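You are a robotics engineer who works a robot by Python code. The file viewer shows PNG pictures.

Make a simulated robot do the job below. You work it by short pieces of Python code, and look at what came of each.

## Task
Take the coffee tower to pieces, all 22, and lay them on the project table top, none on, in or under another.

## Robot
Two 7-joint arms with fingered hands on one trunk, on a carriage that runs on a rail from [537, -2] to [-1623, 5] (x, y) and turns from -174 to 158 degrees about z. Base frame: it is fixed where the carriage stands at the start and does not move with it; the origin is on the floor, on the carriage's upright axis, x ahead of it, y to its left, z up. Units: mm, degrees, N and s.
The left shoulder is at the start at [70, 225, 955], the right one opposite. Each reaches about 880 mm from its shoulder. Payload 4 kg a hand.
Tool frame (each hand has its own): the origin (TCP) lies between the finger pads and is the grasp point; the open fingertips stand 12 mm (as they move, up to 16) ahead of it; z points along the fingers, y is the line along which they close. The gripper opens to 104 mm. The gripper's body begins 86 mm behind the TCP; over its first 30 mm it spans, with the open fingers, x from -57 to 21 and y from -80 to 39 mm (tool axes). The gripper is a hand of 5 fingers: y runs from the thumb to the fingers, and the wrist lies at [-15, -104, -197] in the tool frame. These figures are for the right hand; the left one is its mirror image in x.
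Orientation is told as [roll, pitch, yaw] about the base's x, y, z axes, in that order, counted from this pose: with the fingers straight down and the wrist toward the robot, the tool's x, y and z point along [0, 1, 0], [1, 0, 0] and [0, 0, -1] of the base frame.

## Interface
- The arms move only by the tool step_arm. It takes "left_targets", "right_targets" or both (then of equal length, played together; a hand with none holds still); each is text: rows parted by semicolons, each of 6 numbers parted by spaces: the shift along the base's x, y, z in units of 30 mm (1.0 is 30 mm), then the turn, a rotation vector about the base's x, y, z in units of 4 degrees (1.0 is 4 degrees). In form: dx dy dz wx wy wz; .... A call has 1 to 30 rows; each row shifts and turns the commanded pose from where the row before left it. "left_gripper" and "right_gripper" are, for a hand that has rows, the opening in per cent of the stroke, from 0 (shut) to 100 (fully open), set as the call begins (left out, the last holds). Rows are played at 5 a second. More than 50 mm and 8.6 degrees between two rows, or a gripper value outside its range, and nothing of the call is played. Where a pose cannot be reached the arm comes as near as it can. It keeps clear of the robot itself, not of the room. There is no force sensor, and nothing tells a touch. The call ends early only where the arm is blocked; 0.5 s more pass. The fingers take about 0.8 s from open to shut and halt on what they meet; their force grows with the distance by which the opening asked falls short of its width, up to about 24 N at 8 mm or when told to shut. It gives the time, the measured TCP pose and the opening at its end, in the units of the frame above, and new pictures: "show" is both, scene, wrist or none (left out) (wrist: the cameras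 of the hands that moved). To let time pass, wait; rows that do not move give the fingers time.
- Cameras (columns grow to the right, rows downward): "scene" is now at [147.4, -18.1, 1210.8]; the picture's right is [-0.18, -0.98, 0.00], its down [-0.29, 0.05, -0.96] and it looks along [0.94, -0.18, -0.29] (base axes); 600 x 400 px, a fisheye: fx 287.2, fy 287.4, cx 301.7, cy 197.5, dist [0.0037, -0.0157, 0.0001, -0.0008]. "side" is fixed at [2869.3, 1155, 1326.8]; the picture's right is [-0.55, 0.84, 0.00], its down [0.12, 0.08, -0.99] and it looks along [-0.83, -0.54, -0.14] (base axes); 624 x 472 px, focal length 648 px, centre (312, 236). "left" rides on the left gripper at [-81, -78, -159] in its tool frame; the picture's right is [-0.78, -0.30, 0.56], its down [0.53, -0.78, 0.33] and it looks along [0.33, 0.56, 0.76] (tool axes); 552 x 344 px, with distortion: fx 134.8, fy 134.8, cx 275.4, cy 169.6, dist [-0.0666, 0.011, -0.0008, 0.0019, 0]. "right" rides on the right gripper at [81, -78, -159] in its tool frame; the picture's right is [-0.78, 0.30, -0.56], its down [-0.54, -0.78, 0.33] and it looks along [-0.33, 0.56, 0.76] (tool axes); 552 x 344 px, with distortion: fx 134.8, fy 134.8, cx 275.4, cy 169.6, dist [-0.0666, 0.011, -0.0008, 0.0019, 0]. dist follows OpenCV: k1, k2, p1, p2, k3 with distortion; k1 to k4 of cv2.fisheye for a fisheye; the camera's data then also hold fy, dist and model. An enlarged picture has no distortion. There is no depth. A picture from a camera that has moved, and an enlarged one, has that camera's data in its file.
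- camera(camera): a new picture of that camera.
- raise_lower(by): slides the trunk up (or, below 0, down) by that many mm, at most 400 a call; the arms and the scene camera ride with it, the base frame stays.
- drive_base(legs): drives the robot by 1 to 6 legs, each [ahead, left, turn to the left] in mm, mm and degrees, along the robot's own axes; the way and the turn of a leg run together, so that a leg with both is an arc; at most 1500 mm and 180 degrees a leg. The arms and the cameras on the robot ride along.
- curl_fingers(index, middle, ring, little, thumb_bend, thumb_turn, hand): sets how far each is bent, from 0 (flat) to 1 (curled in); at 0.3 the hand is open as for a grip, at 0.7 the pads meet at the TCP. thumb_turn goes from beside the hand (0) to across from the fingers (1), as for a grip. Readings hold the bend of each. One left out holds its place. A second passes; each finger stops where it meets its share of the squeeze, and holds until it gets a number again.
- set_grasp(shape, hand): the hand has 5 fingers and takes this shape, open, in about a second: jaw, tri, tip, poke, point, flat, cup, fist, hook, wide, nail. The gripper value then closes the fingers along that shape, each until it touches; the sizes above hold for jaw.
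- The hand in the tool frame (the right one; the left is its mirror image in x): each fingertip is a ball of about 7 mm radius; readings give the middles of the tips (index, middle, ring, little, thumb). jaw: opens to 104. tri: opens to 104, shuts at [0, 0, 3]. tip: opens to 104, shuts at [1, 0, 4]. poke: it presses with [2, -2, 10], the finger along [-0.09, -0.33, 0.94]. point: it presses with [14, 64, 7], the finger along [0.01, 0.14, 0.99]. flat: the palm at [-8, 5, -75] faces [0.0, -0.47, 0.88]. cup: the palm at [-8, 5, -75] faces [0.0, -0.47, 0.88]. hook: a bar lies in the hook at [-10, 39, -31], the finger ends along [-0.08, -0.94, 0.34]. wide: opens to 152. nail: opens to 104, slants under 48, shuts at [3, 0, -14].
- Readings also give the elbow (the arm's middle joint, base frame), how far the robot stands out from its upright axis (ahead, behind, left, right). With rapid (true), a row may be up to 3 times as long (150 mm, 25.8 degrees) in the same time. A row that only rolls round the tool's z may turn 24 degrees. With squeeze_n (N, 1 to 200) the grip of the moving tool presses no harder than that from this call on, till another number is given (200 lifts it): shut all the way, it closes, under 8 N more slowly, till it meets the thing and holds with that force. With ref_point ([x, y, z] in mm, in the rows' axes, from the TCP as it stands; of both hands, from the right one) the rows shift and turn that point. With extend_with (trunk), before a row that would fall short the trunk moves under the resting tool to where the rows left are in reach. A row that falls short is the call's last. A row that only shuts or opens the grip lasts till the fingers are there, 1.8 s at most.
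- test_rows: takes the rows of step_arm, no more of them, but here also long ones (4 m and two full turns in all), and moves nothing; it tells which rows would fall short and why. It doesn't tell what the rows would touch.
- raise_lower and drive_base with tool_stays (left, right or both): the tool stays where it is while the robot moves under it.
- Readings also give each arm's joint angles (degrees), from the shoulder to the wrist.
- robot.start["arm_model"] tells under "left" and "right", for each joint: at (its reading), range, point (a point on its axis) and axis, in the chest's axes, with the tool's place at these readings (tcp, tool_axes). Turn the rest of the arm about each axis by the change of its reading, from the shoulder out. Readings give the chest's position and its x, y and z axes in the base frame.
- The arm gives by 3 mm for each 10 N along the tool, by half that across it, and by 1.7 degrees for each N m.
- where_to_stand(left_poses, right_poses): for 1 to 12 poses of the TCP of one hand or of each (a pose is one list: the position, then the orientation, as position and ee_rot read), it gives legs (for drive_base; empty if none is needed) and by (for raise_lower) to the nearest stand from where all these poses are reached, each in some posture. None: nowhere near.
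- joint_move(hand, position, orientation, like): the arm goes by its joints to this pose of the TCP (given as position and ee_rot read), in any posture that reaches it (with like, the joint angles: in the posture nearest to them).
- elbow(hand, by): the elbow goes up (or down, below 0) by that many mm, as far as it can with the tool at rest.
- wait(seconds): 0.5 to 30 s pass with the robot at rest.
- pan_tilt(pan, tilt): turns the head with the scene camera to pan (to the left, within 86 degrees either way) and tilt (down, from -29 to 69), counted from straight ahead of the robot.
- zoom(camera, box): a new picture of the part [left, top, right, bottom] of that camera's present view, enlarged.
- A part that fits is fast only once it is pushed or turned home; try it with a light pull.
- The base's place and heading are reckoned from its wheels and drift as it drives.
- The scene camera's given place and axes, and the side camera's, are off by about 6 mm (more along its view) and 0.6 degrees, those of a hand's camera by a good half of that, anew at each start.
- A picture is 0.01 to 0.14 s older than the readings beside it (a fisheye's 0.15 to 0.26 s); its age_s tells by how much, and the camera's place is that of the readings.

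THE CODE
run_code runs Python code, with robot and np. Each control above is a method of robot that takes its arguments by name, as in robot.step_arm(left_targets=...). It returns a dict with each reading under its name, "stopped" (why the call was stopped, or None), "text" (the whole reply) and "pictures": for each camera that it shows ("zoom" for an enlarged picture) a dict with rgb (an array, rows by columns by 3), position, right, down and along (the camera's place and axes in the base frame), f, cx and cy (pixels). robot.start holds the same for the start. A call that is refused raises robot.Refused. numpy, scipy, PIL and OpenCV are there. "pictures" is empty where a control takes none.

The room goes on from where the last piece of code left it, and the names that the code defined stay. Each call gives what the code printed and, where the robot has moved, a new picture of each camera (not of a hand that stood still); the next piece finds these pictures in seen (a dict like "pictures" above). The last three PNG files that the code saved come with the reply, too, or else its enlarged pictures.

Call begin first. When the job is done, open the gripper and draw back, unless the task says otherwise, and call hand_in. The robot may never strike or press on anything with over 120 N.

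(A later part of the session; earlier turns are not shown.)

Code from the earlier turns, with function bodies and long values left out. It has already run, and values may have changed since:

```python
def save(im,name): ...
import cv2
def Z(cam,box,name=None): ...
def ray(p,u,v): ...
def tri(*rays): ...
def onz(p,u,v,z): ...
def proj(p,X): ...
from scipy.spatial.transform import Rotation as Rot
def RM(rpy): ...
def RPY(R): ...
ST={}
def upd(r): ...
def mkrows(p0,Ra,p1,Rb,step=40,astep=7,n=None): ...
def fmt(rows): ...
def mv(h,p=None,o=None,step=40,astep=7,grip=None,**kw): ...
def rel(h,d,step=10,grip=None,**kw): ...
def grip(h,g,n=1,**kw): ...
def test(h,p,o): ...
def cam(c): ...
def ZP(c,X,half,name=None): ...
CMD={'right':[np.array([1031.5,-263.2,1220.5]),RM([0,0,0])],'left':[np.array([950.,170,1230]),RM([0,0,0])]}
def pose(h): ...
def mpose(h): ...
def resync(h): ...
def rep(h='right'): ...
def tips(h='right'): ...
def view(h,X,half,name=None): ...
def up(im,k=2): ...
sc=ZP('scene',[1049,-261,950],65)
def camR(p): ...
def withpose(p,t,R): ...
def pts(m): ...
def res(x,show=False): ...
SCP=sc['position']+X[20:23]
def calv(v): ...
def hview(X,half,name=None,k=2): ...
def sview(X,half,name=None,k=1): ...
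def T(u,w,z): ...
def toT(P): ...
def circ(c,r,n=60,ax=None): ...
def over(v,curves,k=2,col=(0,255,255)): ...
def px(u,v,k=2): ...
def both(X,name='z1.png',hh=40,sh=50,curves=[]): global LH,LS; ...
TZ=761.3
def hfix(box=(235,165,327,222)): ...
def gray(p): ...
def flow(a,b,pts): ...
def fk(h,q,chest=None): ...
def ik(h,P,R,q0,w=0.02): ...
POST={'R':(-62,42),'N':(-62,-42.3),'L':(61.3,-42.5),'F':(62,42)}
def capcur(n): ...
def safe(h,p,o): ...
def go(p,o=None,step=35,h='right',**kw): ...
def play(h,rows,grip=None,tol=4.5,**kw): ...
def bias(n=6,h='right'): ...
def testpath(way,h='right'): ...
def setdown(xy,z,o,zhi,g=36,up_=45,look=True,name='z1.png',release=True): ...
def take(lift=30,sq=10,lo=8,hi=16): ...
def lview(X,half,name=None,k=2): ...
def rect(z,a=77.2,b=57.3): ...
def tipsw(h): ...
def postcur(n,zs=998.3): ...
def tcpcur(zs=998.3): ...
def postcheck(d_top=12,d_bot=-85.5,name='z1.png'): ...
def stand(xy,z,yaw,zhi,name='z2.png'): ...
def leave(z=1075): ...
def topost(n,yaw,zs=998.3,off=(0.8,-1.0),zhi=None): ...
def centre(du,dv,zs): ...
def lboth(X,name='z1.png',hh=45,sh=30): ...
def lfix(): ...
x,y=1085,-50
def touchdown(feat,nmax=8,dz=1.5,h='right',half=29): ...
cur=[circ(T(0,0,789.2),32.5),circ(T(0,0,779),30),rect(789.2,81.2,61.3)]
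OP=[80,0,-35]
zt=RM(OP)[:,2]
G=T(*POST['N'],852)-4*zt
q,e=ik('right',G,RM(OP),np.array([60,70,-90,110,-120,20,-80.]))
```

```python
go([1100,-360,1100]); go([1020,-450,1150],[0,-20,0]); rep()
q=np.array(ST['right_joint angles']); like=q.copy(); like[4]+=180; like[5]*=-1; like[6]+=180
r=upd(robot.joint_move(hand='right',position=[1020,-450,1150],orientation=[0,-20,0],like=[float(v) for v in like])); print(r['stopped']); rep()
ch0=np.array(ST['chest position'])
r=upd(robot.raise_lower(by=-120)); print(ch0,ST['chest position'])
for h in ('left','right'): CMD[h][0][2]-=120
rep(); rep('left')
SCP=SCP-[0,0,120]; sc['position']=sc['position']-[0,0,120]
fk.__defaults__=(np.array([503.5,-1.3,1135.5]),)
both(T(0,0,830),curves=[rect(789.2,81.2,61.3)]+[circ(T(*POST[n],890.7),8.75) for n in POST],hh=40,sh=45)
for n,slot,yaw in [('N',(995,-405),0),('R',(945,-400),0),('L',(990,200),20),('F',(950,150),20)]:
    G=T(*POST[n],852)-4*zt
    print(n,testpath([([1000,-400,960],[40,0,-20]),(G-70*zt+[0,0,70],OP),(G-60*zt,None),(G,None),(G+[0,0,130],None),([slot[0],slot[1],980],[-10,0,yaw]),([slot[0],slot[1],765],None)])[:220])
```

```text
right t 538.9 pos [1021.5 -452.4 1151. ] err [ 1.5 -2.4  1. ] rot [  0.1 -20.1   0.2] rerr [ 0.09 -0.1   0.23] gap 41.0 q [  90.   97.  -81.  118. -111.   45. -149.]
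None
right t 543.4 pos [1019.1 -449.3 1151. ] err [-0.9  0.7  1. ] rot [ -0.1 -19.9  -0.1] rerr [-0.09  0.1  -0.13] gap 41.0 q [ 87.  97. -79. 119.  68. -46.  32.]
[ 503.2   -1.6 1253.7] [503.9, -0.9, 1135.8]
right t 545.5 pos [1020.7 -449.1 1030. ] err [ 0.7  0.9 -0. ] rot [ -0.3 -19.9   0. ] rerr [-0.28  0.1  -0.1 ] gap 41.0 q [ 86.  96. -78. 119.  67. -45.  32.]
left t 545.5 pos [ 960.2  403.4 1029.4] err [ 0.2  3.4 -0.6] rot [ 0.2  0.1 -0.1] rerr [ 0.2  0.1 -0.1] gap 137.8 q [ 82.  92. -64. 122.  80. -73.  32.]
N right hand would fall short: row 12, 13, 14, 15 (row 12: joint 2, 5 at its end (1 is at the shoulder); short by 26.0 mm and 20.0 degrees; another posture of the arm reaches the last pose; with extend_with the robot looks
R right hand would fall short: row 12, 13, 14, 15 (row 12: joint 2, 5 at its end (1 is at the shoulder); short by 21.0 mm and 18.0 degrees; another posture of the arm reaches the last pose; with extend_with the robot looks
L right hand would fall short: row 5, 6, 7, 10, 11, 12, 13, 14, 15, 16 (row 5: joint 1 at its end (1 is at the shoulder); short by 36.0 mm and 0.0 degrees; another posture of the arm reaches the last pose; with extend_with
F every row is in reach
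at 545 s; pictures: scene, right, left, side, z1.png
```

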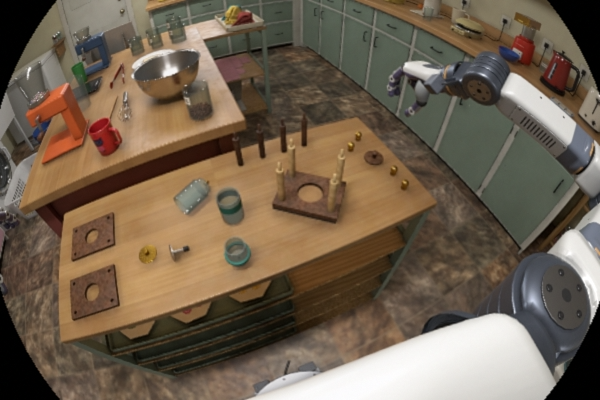

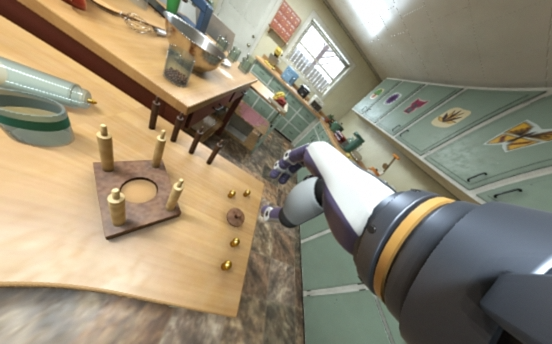

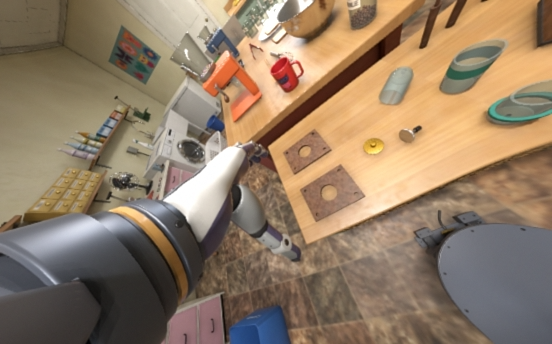

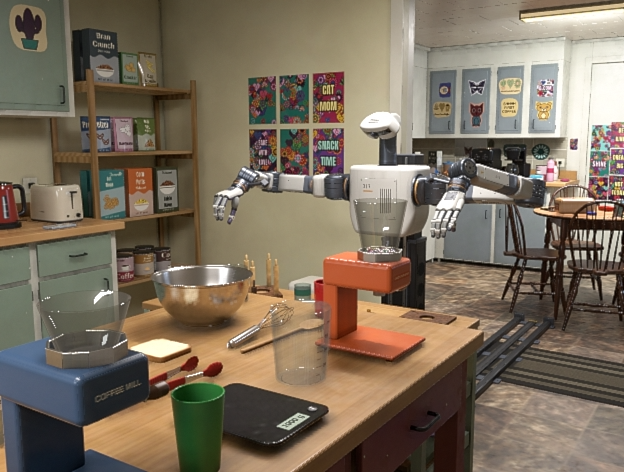

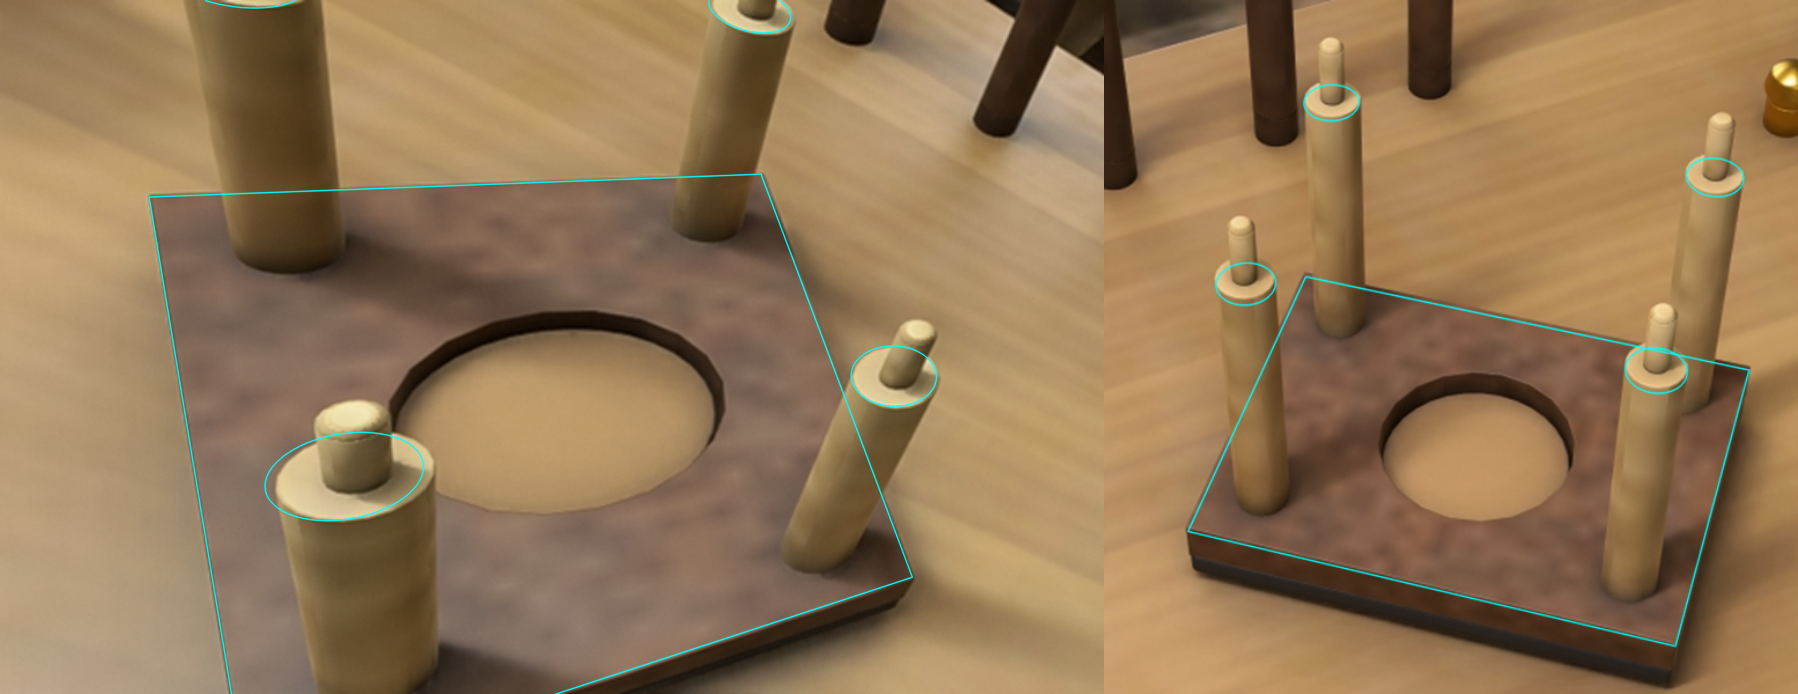

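```python
def jm(h,p,o,like):
    q,e=ik(h,np.array(p,float),RM(o),np.array(like,float))
    r=upd(robot.joint_move(hand=h,position=[float(v) for v in p],orientation=[float(v) for v in o],like=[float(v) for v in q]))
    CMD[h]=[np.array(p,float),RM(o)]; print('jm',q.round(),r['stopped']); rep(h)
    if r['stopped'] or np.abs(mpose(h)[0]-p).max()>5: raise RuntimeError(r['text'])
for n in POST:
    G=T(*POST[n],852)-4*zt
    for d in (G,G-60*zt+[0,0,130]):
        q,e=ik('right',d,RM(OP),np.array([45,70,-85,110,90,35,45.])); print(n,q.round(),e.round(1),fk('right',q)[2][[3,5]].round().tolist())
G=T(*POST['N'],852)-4*zt
jm('right',G-70*zt+[0,0,130],OP,[45,70,-85,110,90,35,45])
print(testpath([(G-60*zt,None),(G,None),(G+[0,0,130],None)]))
```

```text
R [ 43.  79. -86. 106.  98.  33.  59.] 0.0 [[632.0, -556.0, 1074.0], [846.0, -430.0, 872.0]]
R [ 50. 100. -79. 119.  93.  20.  74.] 0.0 [[544.0, -564.0, 1166.0], [813.0, -479.0, 1013.0]]
N [ 38.  81. -90. 119. 107.  43.  43.] 0.0 [[619.0, -559.0, 1078.0], [783.0, -375.0, 872.0]]
N [ 47. 107. -83. 135. 108.  29.  54.] 0.0 [[519.0, -558.0, 1191.0], [749.0, -423.0, 1013.0]]
L [ 48.  62. -90. 113. 129.  43.  22.] 0.0 [[703.0, -518.0, 1018.0], [864.0, -282.0, 872.0]]
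L [ 59.  83. -85. 133. 151.  35.  10.] 0.0 [[628.0, -561.0, 1106.0], [830.0, -330.0, 1013.0]]
F [ 51.  62. -87. 100. 122.  31.  35.] 0.0 [[711.0, -517.0, 1025.0], [928.0, -337.0, 872.0]]
F [ 67.  81. -88. 117. 147.  22.  19.] 0.1 [[642.0, -559.0, 1108.0], [894.0, -386.0, 1013.0]]
jm [ 47. 108. -84. 135. 104.  29.  58.] None
right t 547.7 pos [ 941.8 -330.2  995.6] err [-0.12 -0.12  0.75] rot [ 80.1   0.2 -35.1] rerr [ 0.2   0.11 -0.1 ] gap 41.0 q [ 46. 108. -83. 135. 104.  29.  58.]
every row is in reach
at 548 s; pictures: scene, right, side
```

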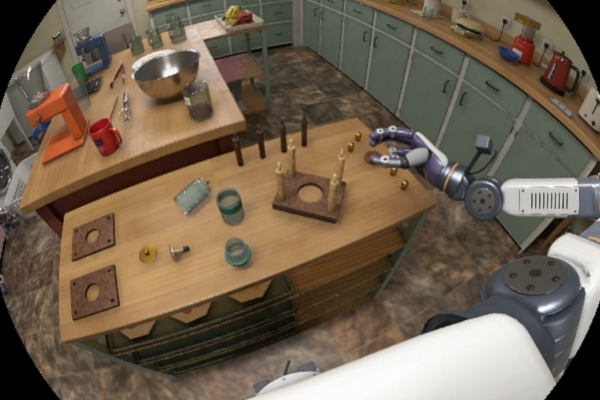

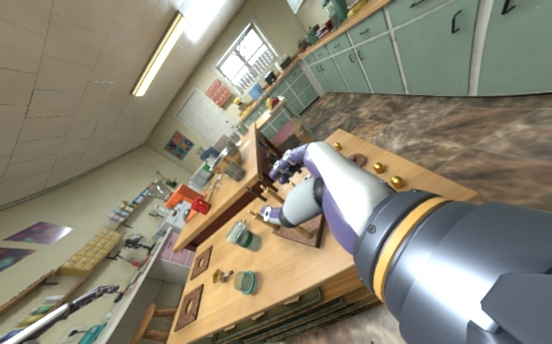

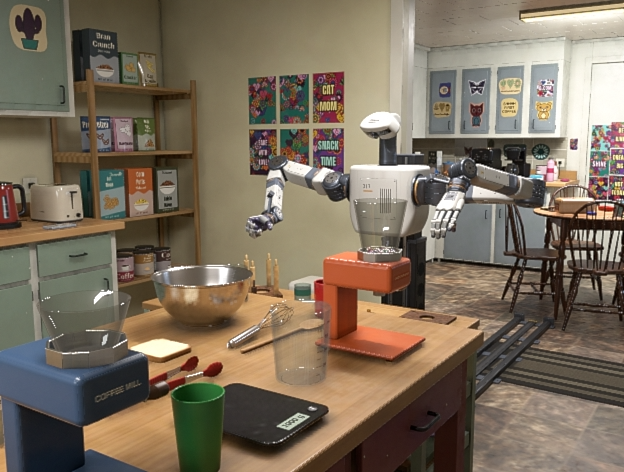

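```python
def gripcur():
    P,R=pose('right'); c=P+4*R[:,2]
    return [circ([c[0],c[1],890.7],8.75),circ([c[0],c[1],789.2],8.75),[[c[0],c[1],912.7]]]
go(G-55*zt,step=20); rep(); mv('right',G,step=8); rep(); print(bias(3))
both(G+[0,0,15],curves=gripcur()+tipsw('right'),hh=40,sh=45)
```

```text
right t 549.4 pos [ 948.9 -316.2  864.8] err [-1.49  1.78  2.55] rot [ 80.1   0.  -35. ] rerr [ 0.08 -0.06  0.  ] gap 41.0 q [ 38.  89. -92. 120.  96.  44.  55.]
right t 551.2 pos [ 982.3 -273.6  853.5] err [0.84 0.01 0.81] rot [ 80.    0.1 -35. ] rerr [ 0.06  0.08 -0.  ] gap 41.0 q [ 39.  81. -90. 120. 107.  43.  43.]
(array([ 0.28, -0.21,  1.45]), array([ 0.08, -0.03,  0.08]))
at 551 s; pictures: scene, right, side, z1.png
```

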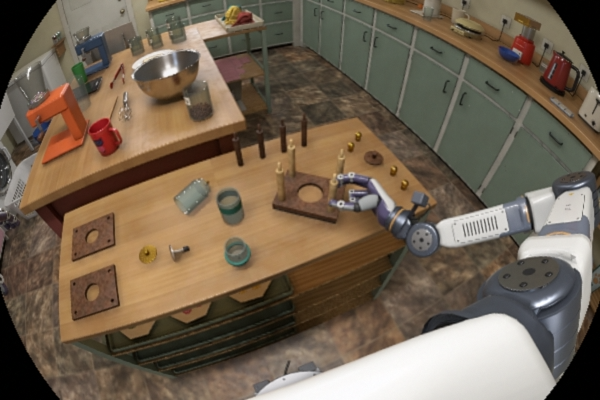

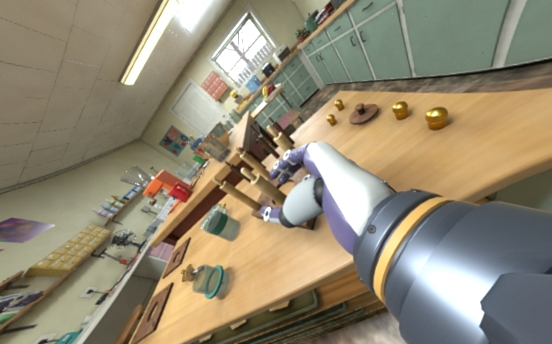

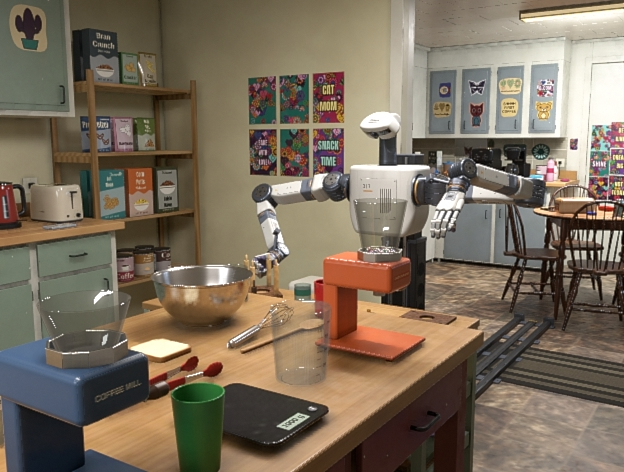

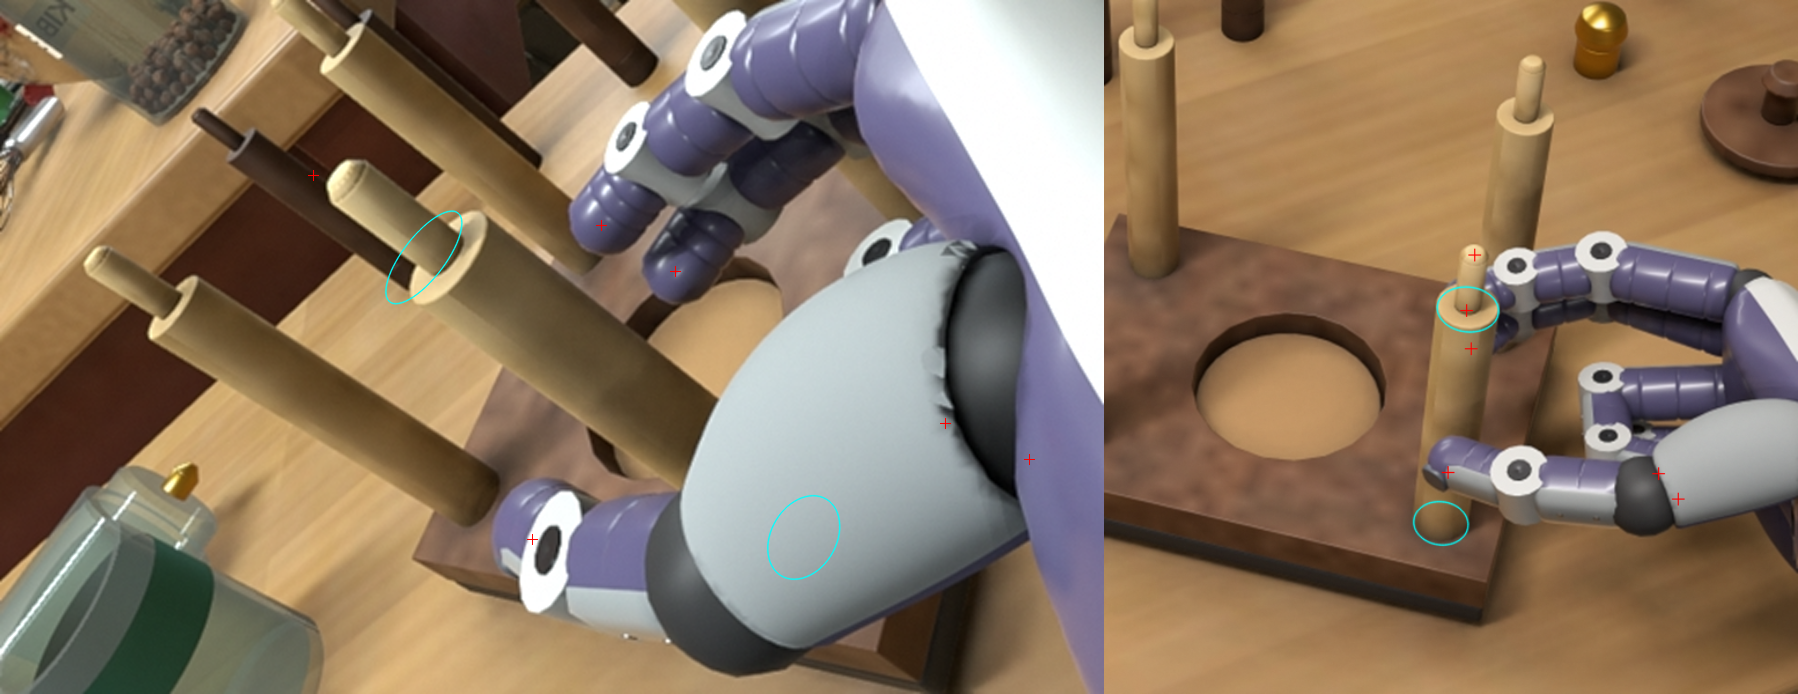

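```python
P,R=pose('right'); rel('right',0.8*R[:,1])
grip('right',0,2,squeeze_n=12); rep(); tips()
rel('right',[0,0,8],step=2); rel('right',[0,0,32],step=4); rep(); tips()
P,R=pose('right'); c=P+4*R[:,2]
both(c-[0,0,20],curves=[circ(c+[0,0,38],8.75),circ(c-[0,0,63],8.75),[c-[0,0,79]]],hh=40,sh=45)
Z('side',[235,235,310,300],'z2.png')
```

```text
right t 553.5 pos [ 982.8 -273.2  853.6] err [0.69 0.87 0.91] rot [ 80.    0.1 -35. ] rerr [ 0.06  0.08 -0.  ] gap 13.9 q [ 39.  81. -90. 119. 107.  43.  43.]
   tri 13.9 [[7.8, 13.6, 3.3], [-9.6, 12.9, 3.3], [-24.8, -7.1, -59.0], [-35.8, -7.8, -65.2], [0.0, -14.8, 2.9]] [0.66, 0.66, 0.98, 0.99, 0.64, 1.0]
right t 556.6 pos [ 981.2 -274.9  893.2] err [-0.91 -0.83  0.51] rot [ 80.    0.1 -34.9] rerr [0.06 0.08 0.1 ] gap 12.7 q [ 41.  85. -88. 125. 112.  40.  40.]
   tri 12.7 [[7.8, 13.6, 3.3], [-9.6, 12.9, 3.3], [-24.9, -5.6, -65.1], [-37.4, -4.9, -71.6], [0.0, -14.8, 2.9]] [0.66, 0.66, 1.0, 1.0, 0.65, 1.0]
at 557 s; pictures: scene, right, side, z1.png, z2.png
```

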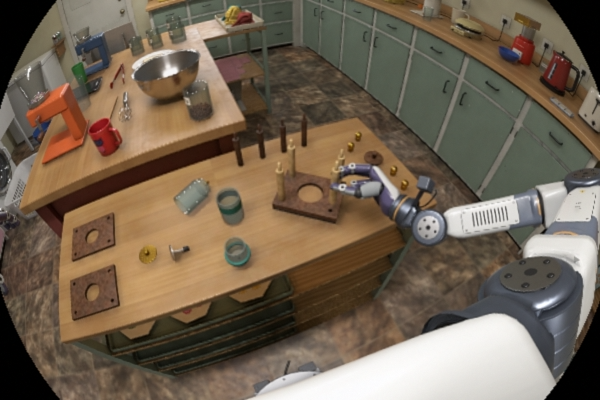

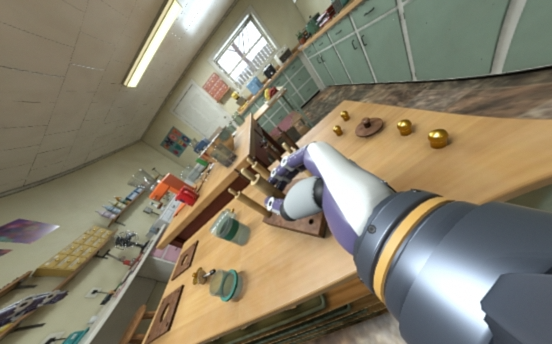

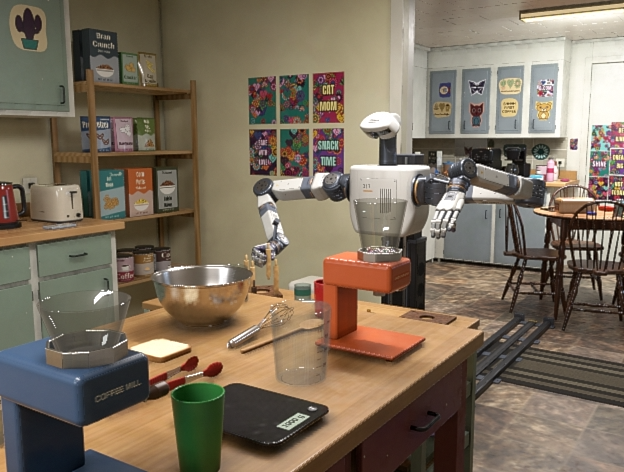

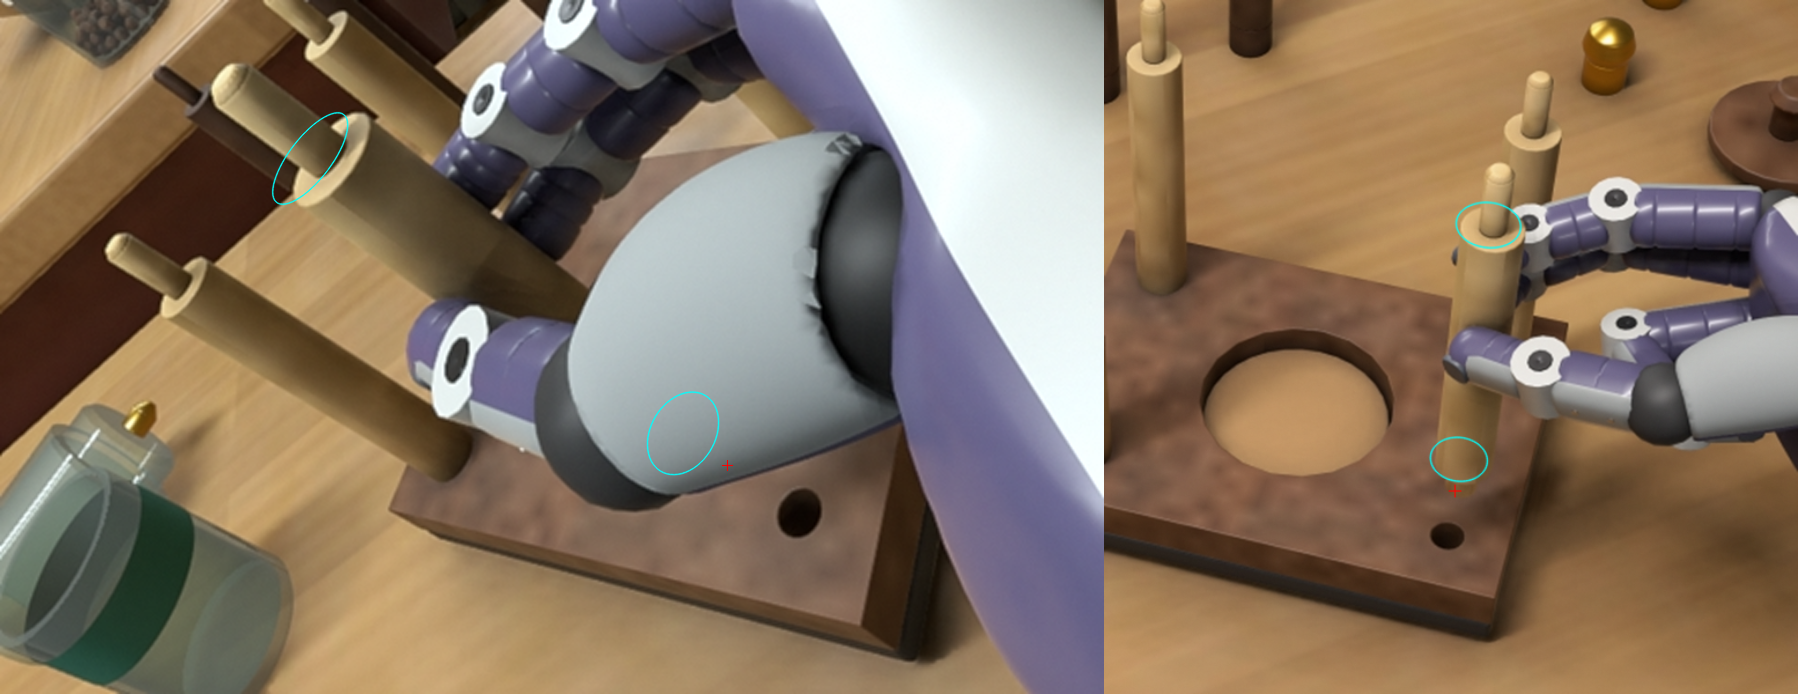

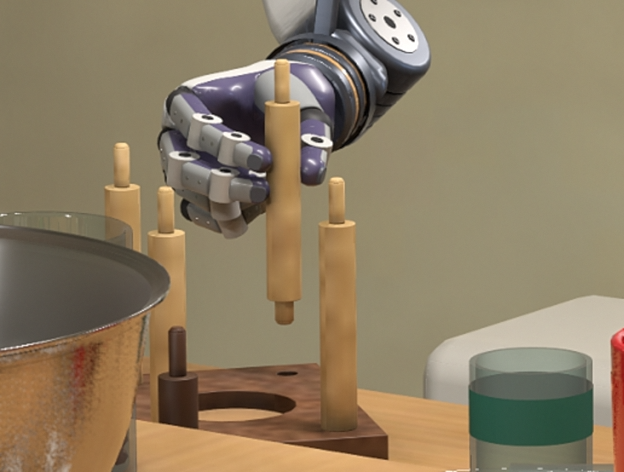

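```python
P,_=pose('right')
go([P[0],P[1],1010],step=20); go([965,-380,1010],step=25); rep()
x,y=995,-400
jm('right',[x,y,980],[-10,0,0],[70,85,-85,120,60,-50,50])
print(testpath([([x,y,765],None)]))
go([x,y,800],step=25); mv('right',[x,y,779],step=6); rep(); tips()
def laycur(yaw):
    P,R=pose('right'); c=P+2*R[:,2]; ax=Rot.from_euler('z',yaw,degrees=True).apply([0,1,0])
    return [circ(c+38*ax,8.75,ax=ax),circ(c-63*ax,8.75,ax=ax),[c+60*ax],[c-76*ax]]
both([x,y,772],curves=laycur(0),hh=55,sh=45)
```

```text
right t 559.8 pos [ 965.5 -378.6 1010.3] err [0.5 1.4 0.3] rot [ 80.    0.  -34.9] rerr [0.  0.  0.1] gap 12.7 q [ 56. 109. -85. 126.  86.  21.  80.]
Traceback (most recent call last):
  File "code76", line 4, in <module>
    jm('right',[x,y,980],[-10,0,0],[70,85,-85,120,60,-50,50])
    ~~^^^^^^^^^^^^^^^^^^^^^^^^^^^^^^^^^^^^^^^^^^^^^^^^^^^^^^^
  File "code73", line 3, in jm
    r=upd(robot.joint_move(hand=h,position=[float(v) for v in p],orientation=[float(v) for v in o],like=[float(v) for v in q]))
          ~~~~~~~~~~~~~~~~^^^^^^^^^^^^^^^^^^^^^^^^^^^^^^^^^^^^^^^^^^^^^^^^^^^^^^^^^^^^^^^^^^^^^^^^^^^^^^^^^^^^^^^^^^^^^^^^^^^^
Refused: it found no way there; nothing moved
at 560 s; pictures: scene, right, side
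```

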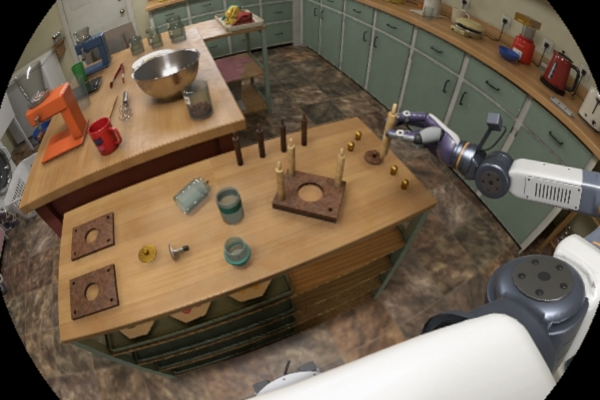

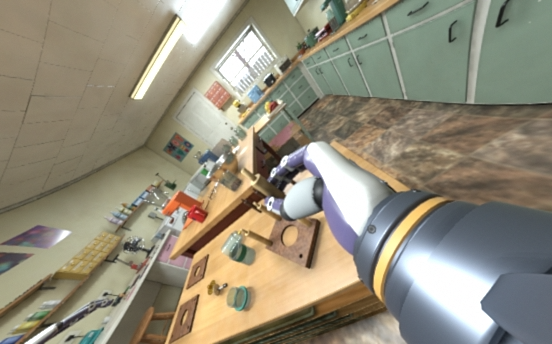

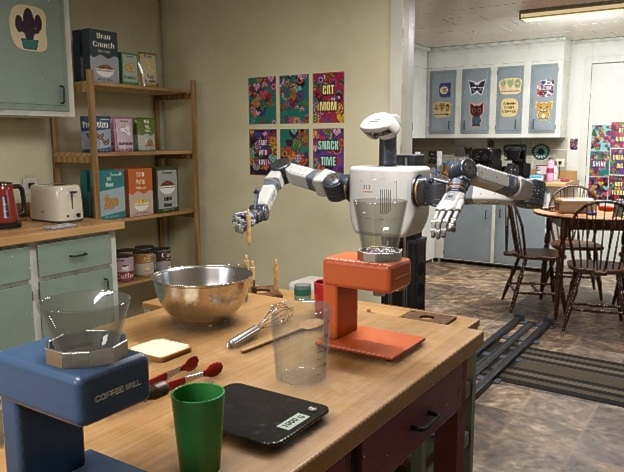

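```python
def jpath(h,p,o,like,n=3):
    q0=np.array(ST[h+'_joint angles']); P0,_=pose(h)
    q1,e=ik(h,np.array(p,float),RM(o),np.array(like,float)); print('target',q1.round(),e.round(1))
    for k in range(1,n):
        q=q0+(q1-q0)*k/n; Pk,Rk,_=fk(h,q); Pk=P0+(np.array(p)-P0)*k/n
        print(Pk.round(),RPY(Rk).round()); jm(h,Pk,RPY(Rk),q)
    jm(h,p,o,q1)
jpath('right',[x,y,980],[-10,0,0],[70,90,-85,120,65,-55,55])
print(testpath([([x,y,765],None)]))
go([x,y,800],step=25); mv('right',[x,y,779],step=6); rep(); tips()
def laycur(yaw):
    P,R=pose('right'); c=P+2*R[:,2]; ax=Rot.from_euler('z',yaw,degrees=True).apply([0,1,0])
    return [circ(c+38*ax,8.75,ax=ax),circ(c-63*ax,8.75,ax=ax),[c+60*ax],[c-76*ax]]
both([x,y,772],curves=laycur(0),hh=55,sh=45)
```

```text
target [ 84.  84. -75. 122.  64. -74.  38.] 0.0
[ 975. -387. 1000.] [ 51.  -5. -20.]
jm [ 82. 106. -90. 120. 113. -21.  33.] None
right t 561.3 pos [ 974.5 -387.4 1000.8] err [-0.5  -0.73  0.8 ] rot [ 51.1  -5.2 -20. ] rerr [ 0.06 -0.25  0.13] gap 12.6 q [ 82. 106. -90. 120. 113. -21.  32.]
[ 985. -393.  990.] [20. -5. -7.]
jm [ 78.  97. -75. 120.  85. -47.  38.] None
right t 562.7 pos [ 985.1 -394.   989.4] err [ 0.1  -0.67 -0.6 ] rot [20.1 -5.3 -6.7] rerr [0.21 0.08 0.01] gap 12.6 q [ 79.  97. -75. 119.  86. -47.  38.]
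jm [ 84.  84. -75. 122.  64. -74.  38.] None
right t 564.0 pos [ 994.1 -399.4  981.6] err [-0.9  0.6  1.6] rot [-9.8 -0.1 -0.2] rerr [ 0.2 -0.1 -0.2] gap 12.6 q [ 79.  84. -71. 122.  64. -74.  37.]
every row is in reach
right t 567.4 pos [ 995.5 -399.6  778.1] err [ 0.5  0.4 -0.9] rot [-9.7  0.  -0.1] rerr [ 0.3 -0.  -0.1] gap 13.2 q [ 62.  79. -88. 116.  34. -51.  56.]
   tri 13.2 [[8.7, 13.1, 3.9], [-9.6, 12.9, 3.3], [-25.2, -4.2, -65.9], [-37.4, -4.9, -71.6], [0.7, -14.9, 2.7]] [0.66, 0.66, 1.0, 1.0, 0.65, 1.0]
at 567 s; pictures: scene, right, side, z1.png
```

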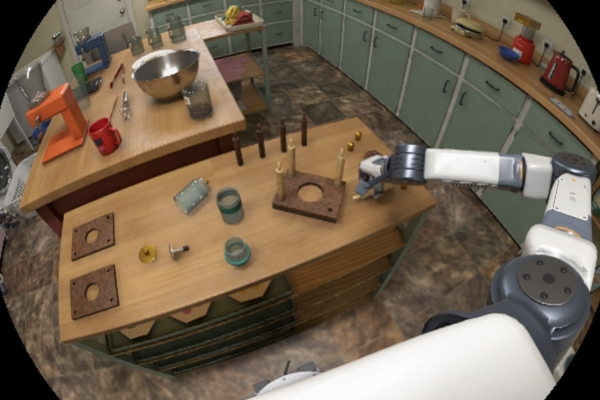

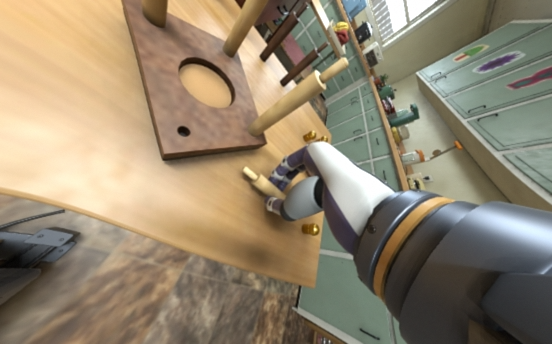

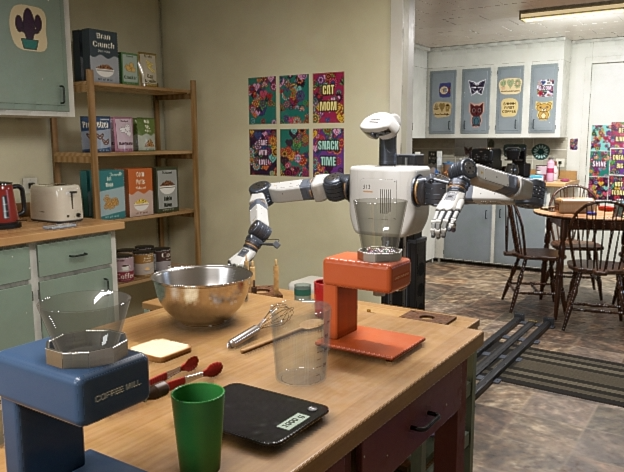

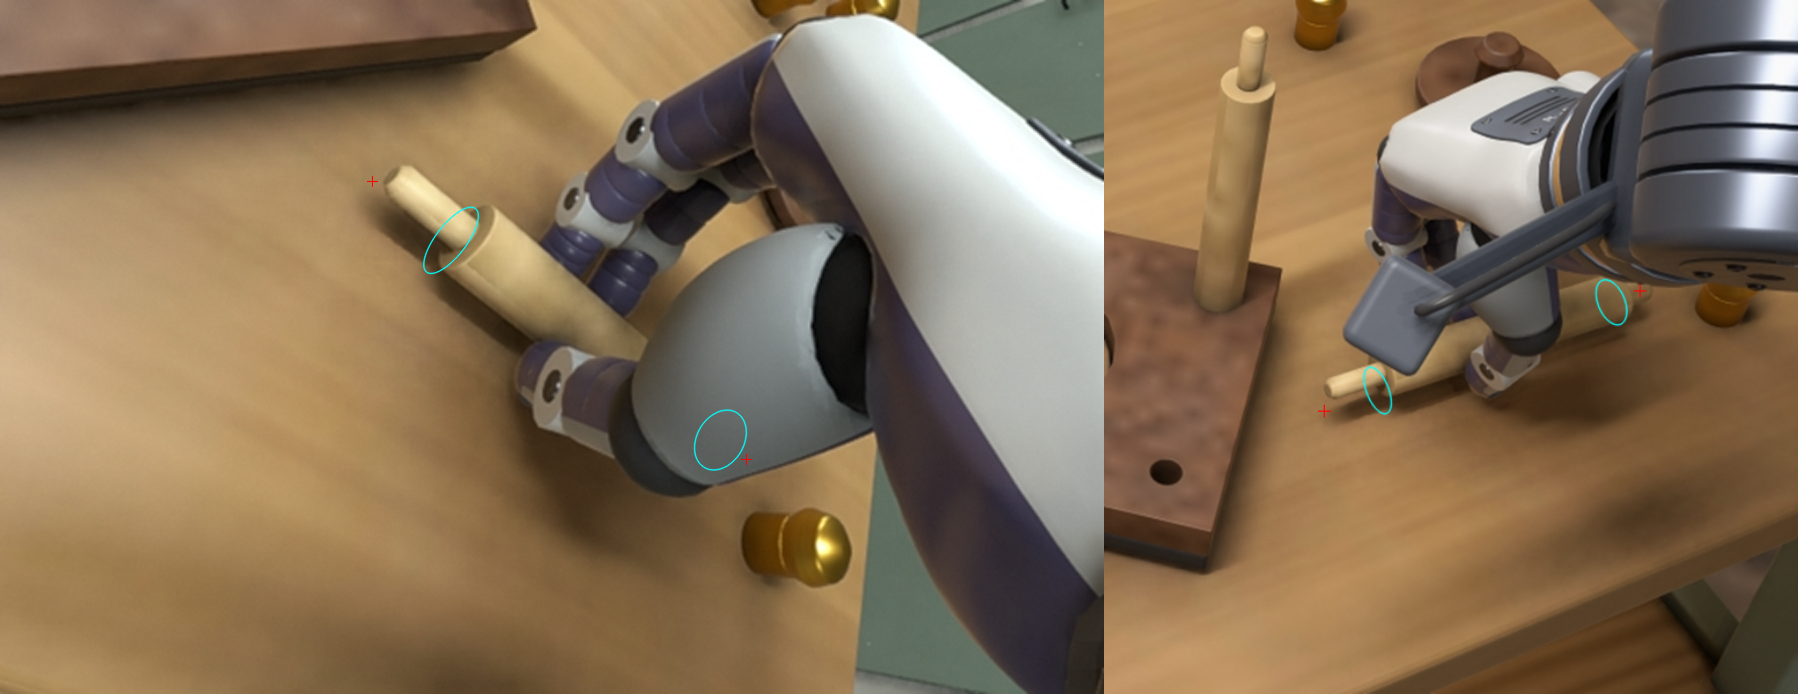

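```python
def laydown(feat,name='z2.png'):
    print(touchdown(feat,7)); rel('right',[0,0,1]); fr=[]
    for g in (18,24,36):
        grip('right',g,2); fr.append(hfix((230,160,322,217))['rgb'])
    upd(robot.wait(seconds=3)); fr.append(hfix((230,160,322,217))['rgb'])
    save(np.vstack([np.hstack(fr[:2]),np.hstack(fr[2:])]),name)
laydown(T(-81,-61,789))
```

```text
z 777.5 read 777.1 moved -0.09 gap 13.2
True
at 575 s; pictures: scene, right, side, z2.png
```

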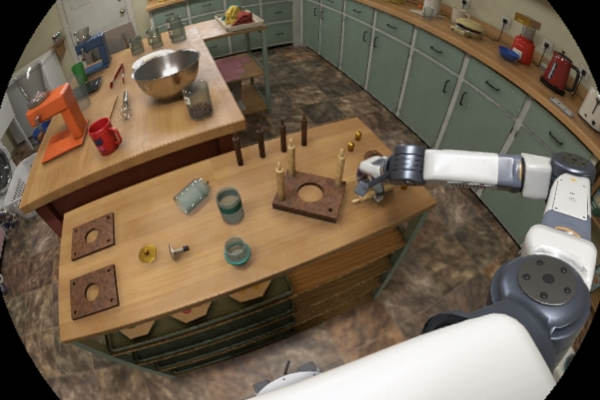

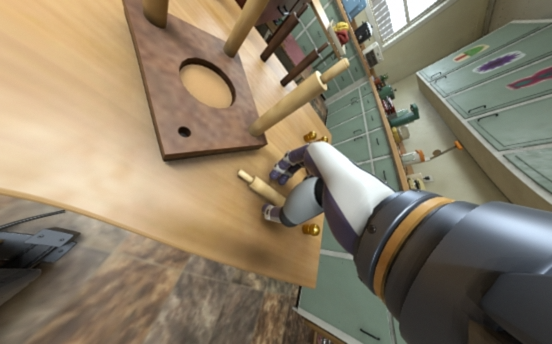

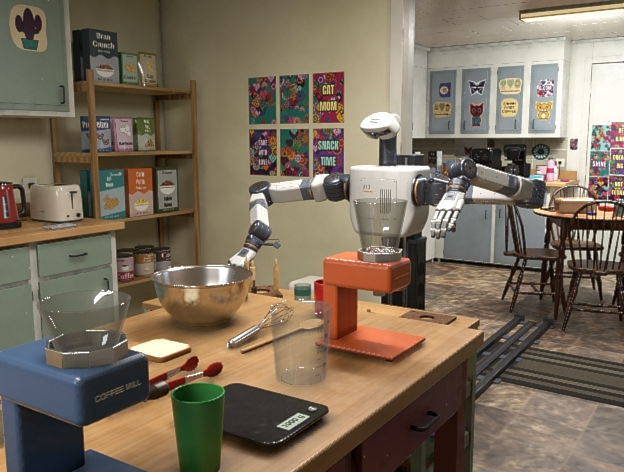

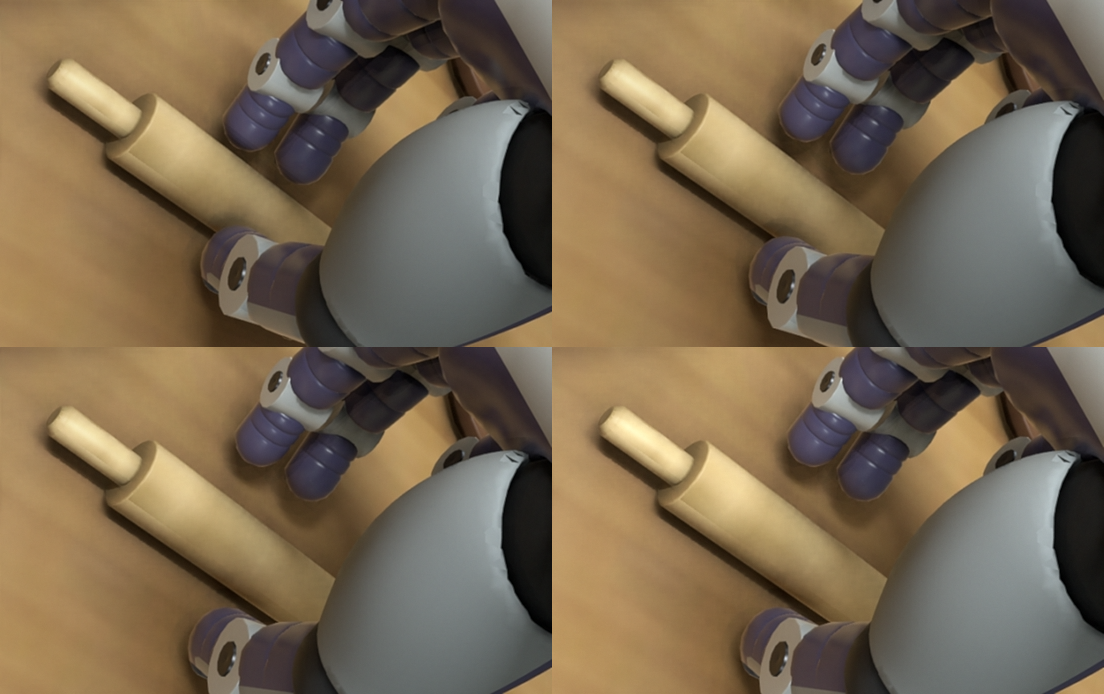

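```python
rel('right',[0,0,40],step=8); go([x,y,980],step=30)
both([x,y-5,770],hh=45,sh=45,name='z2.png')
def toside(n,like=[55,95,-82,120,92,22,72],o=OP):
    global G
    zt=RM(o)[:,2]; G=T(*POST[n],852)-4*zt+0.8*RM(o)[:,1]-1.0*zt
    jpath('right',G-55*zt+[0,0,130],o,like)
    t=testpath([(G-55*zt,None),(G,None),(G+[0,0,150],None)]); print(t)
    go(G-55*zt,step=20,grip=40); mv('right',G,step=8); rep()
    both(G+[0,0,15],curves=gripcur()+tipsw('right'),hh=40,sh=45)
toside('R')
```

```text
target [ 54. 100. -82. 119.  95.  19.  72.] 0.0
[1001. -392.  984.] [21. -5. -4.]
jm [ 73.  94. -71. 115.  89. -46.  33.] None
right t 579.1 pos [1001.7 -391.7  984.1] err [ 0.38 -0.13 -0.04] rot [20.4 -4.9 -4.1] rerr [-0.11 -0.17 -0.15] gap 36.4 q [ 73.  93. -70. 115.  89. -46.  33.]
[1008. -383.  988.] [ 52.  -5. -17.]
jm [ 76.  99. -86. 113. 122. -20.  23.] None
right t 580.6 pos [1008.  -383.1  988.1] err [ 0.35  0.04 -0.18] rot [ 51.6  -4.6 -17.2] rerr [-0.03  0.16  0.15] gap 36.4 q [ 70.  99. -81. 113. 124. -20.  21.]
jm [ 54. 100. -82. 119.  95.  19.  72.] None
right t 582.3 pos [1013.8 -375.1  993.5] err [-0.17 -0.4   1.08] rot [ 80.1   0.  -35. ] rerr [ 0.08 -0.06  0.  ] gap 36.4 q [ 55.  99. -84. 119.  95.  20.  71.]
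every row is in reach
right t 585.9 pos [1044.5 -329.9  851.4] err [-0.54  0.43 -1.47] rot [ 80.2  -0.1 -35.1] rerr [ 0.11 -0.2  -0.1 ] gap 40.3 q [ 45.  79. -90. 105.  98.  34.  60.]
at 586 s; pictures: scene, right, side, z2.png, z1.png
```

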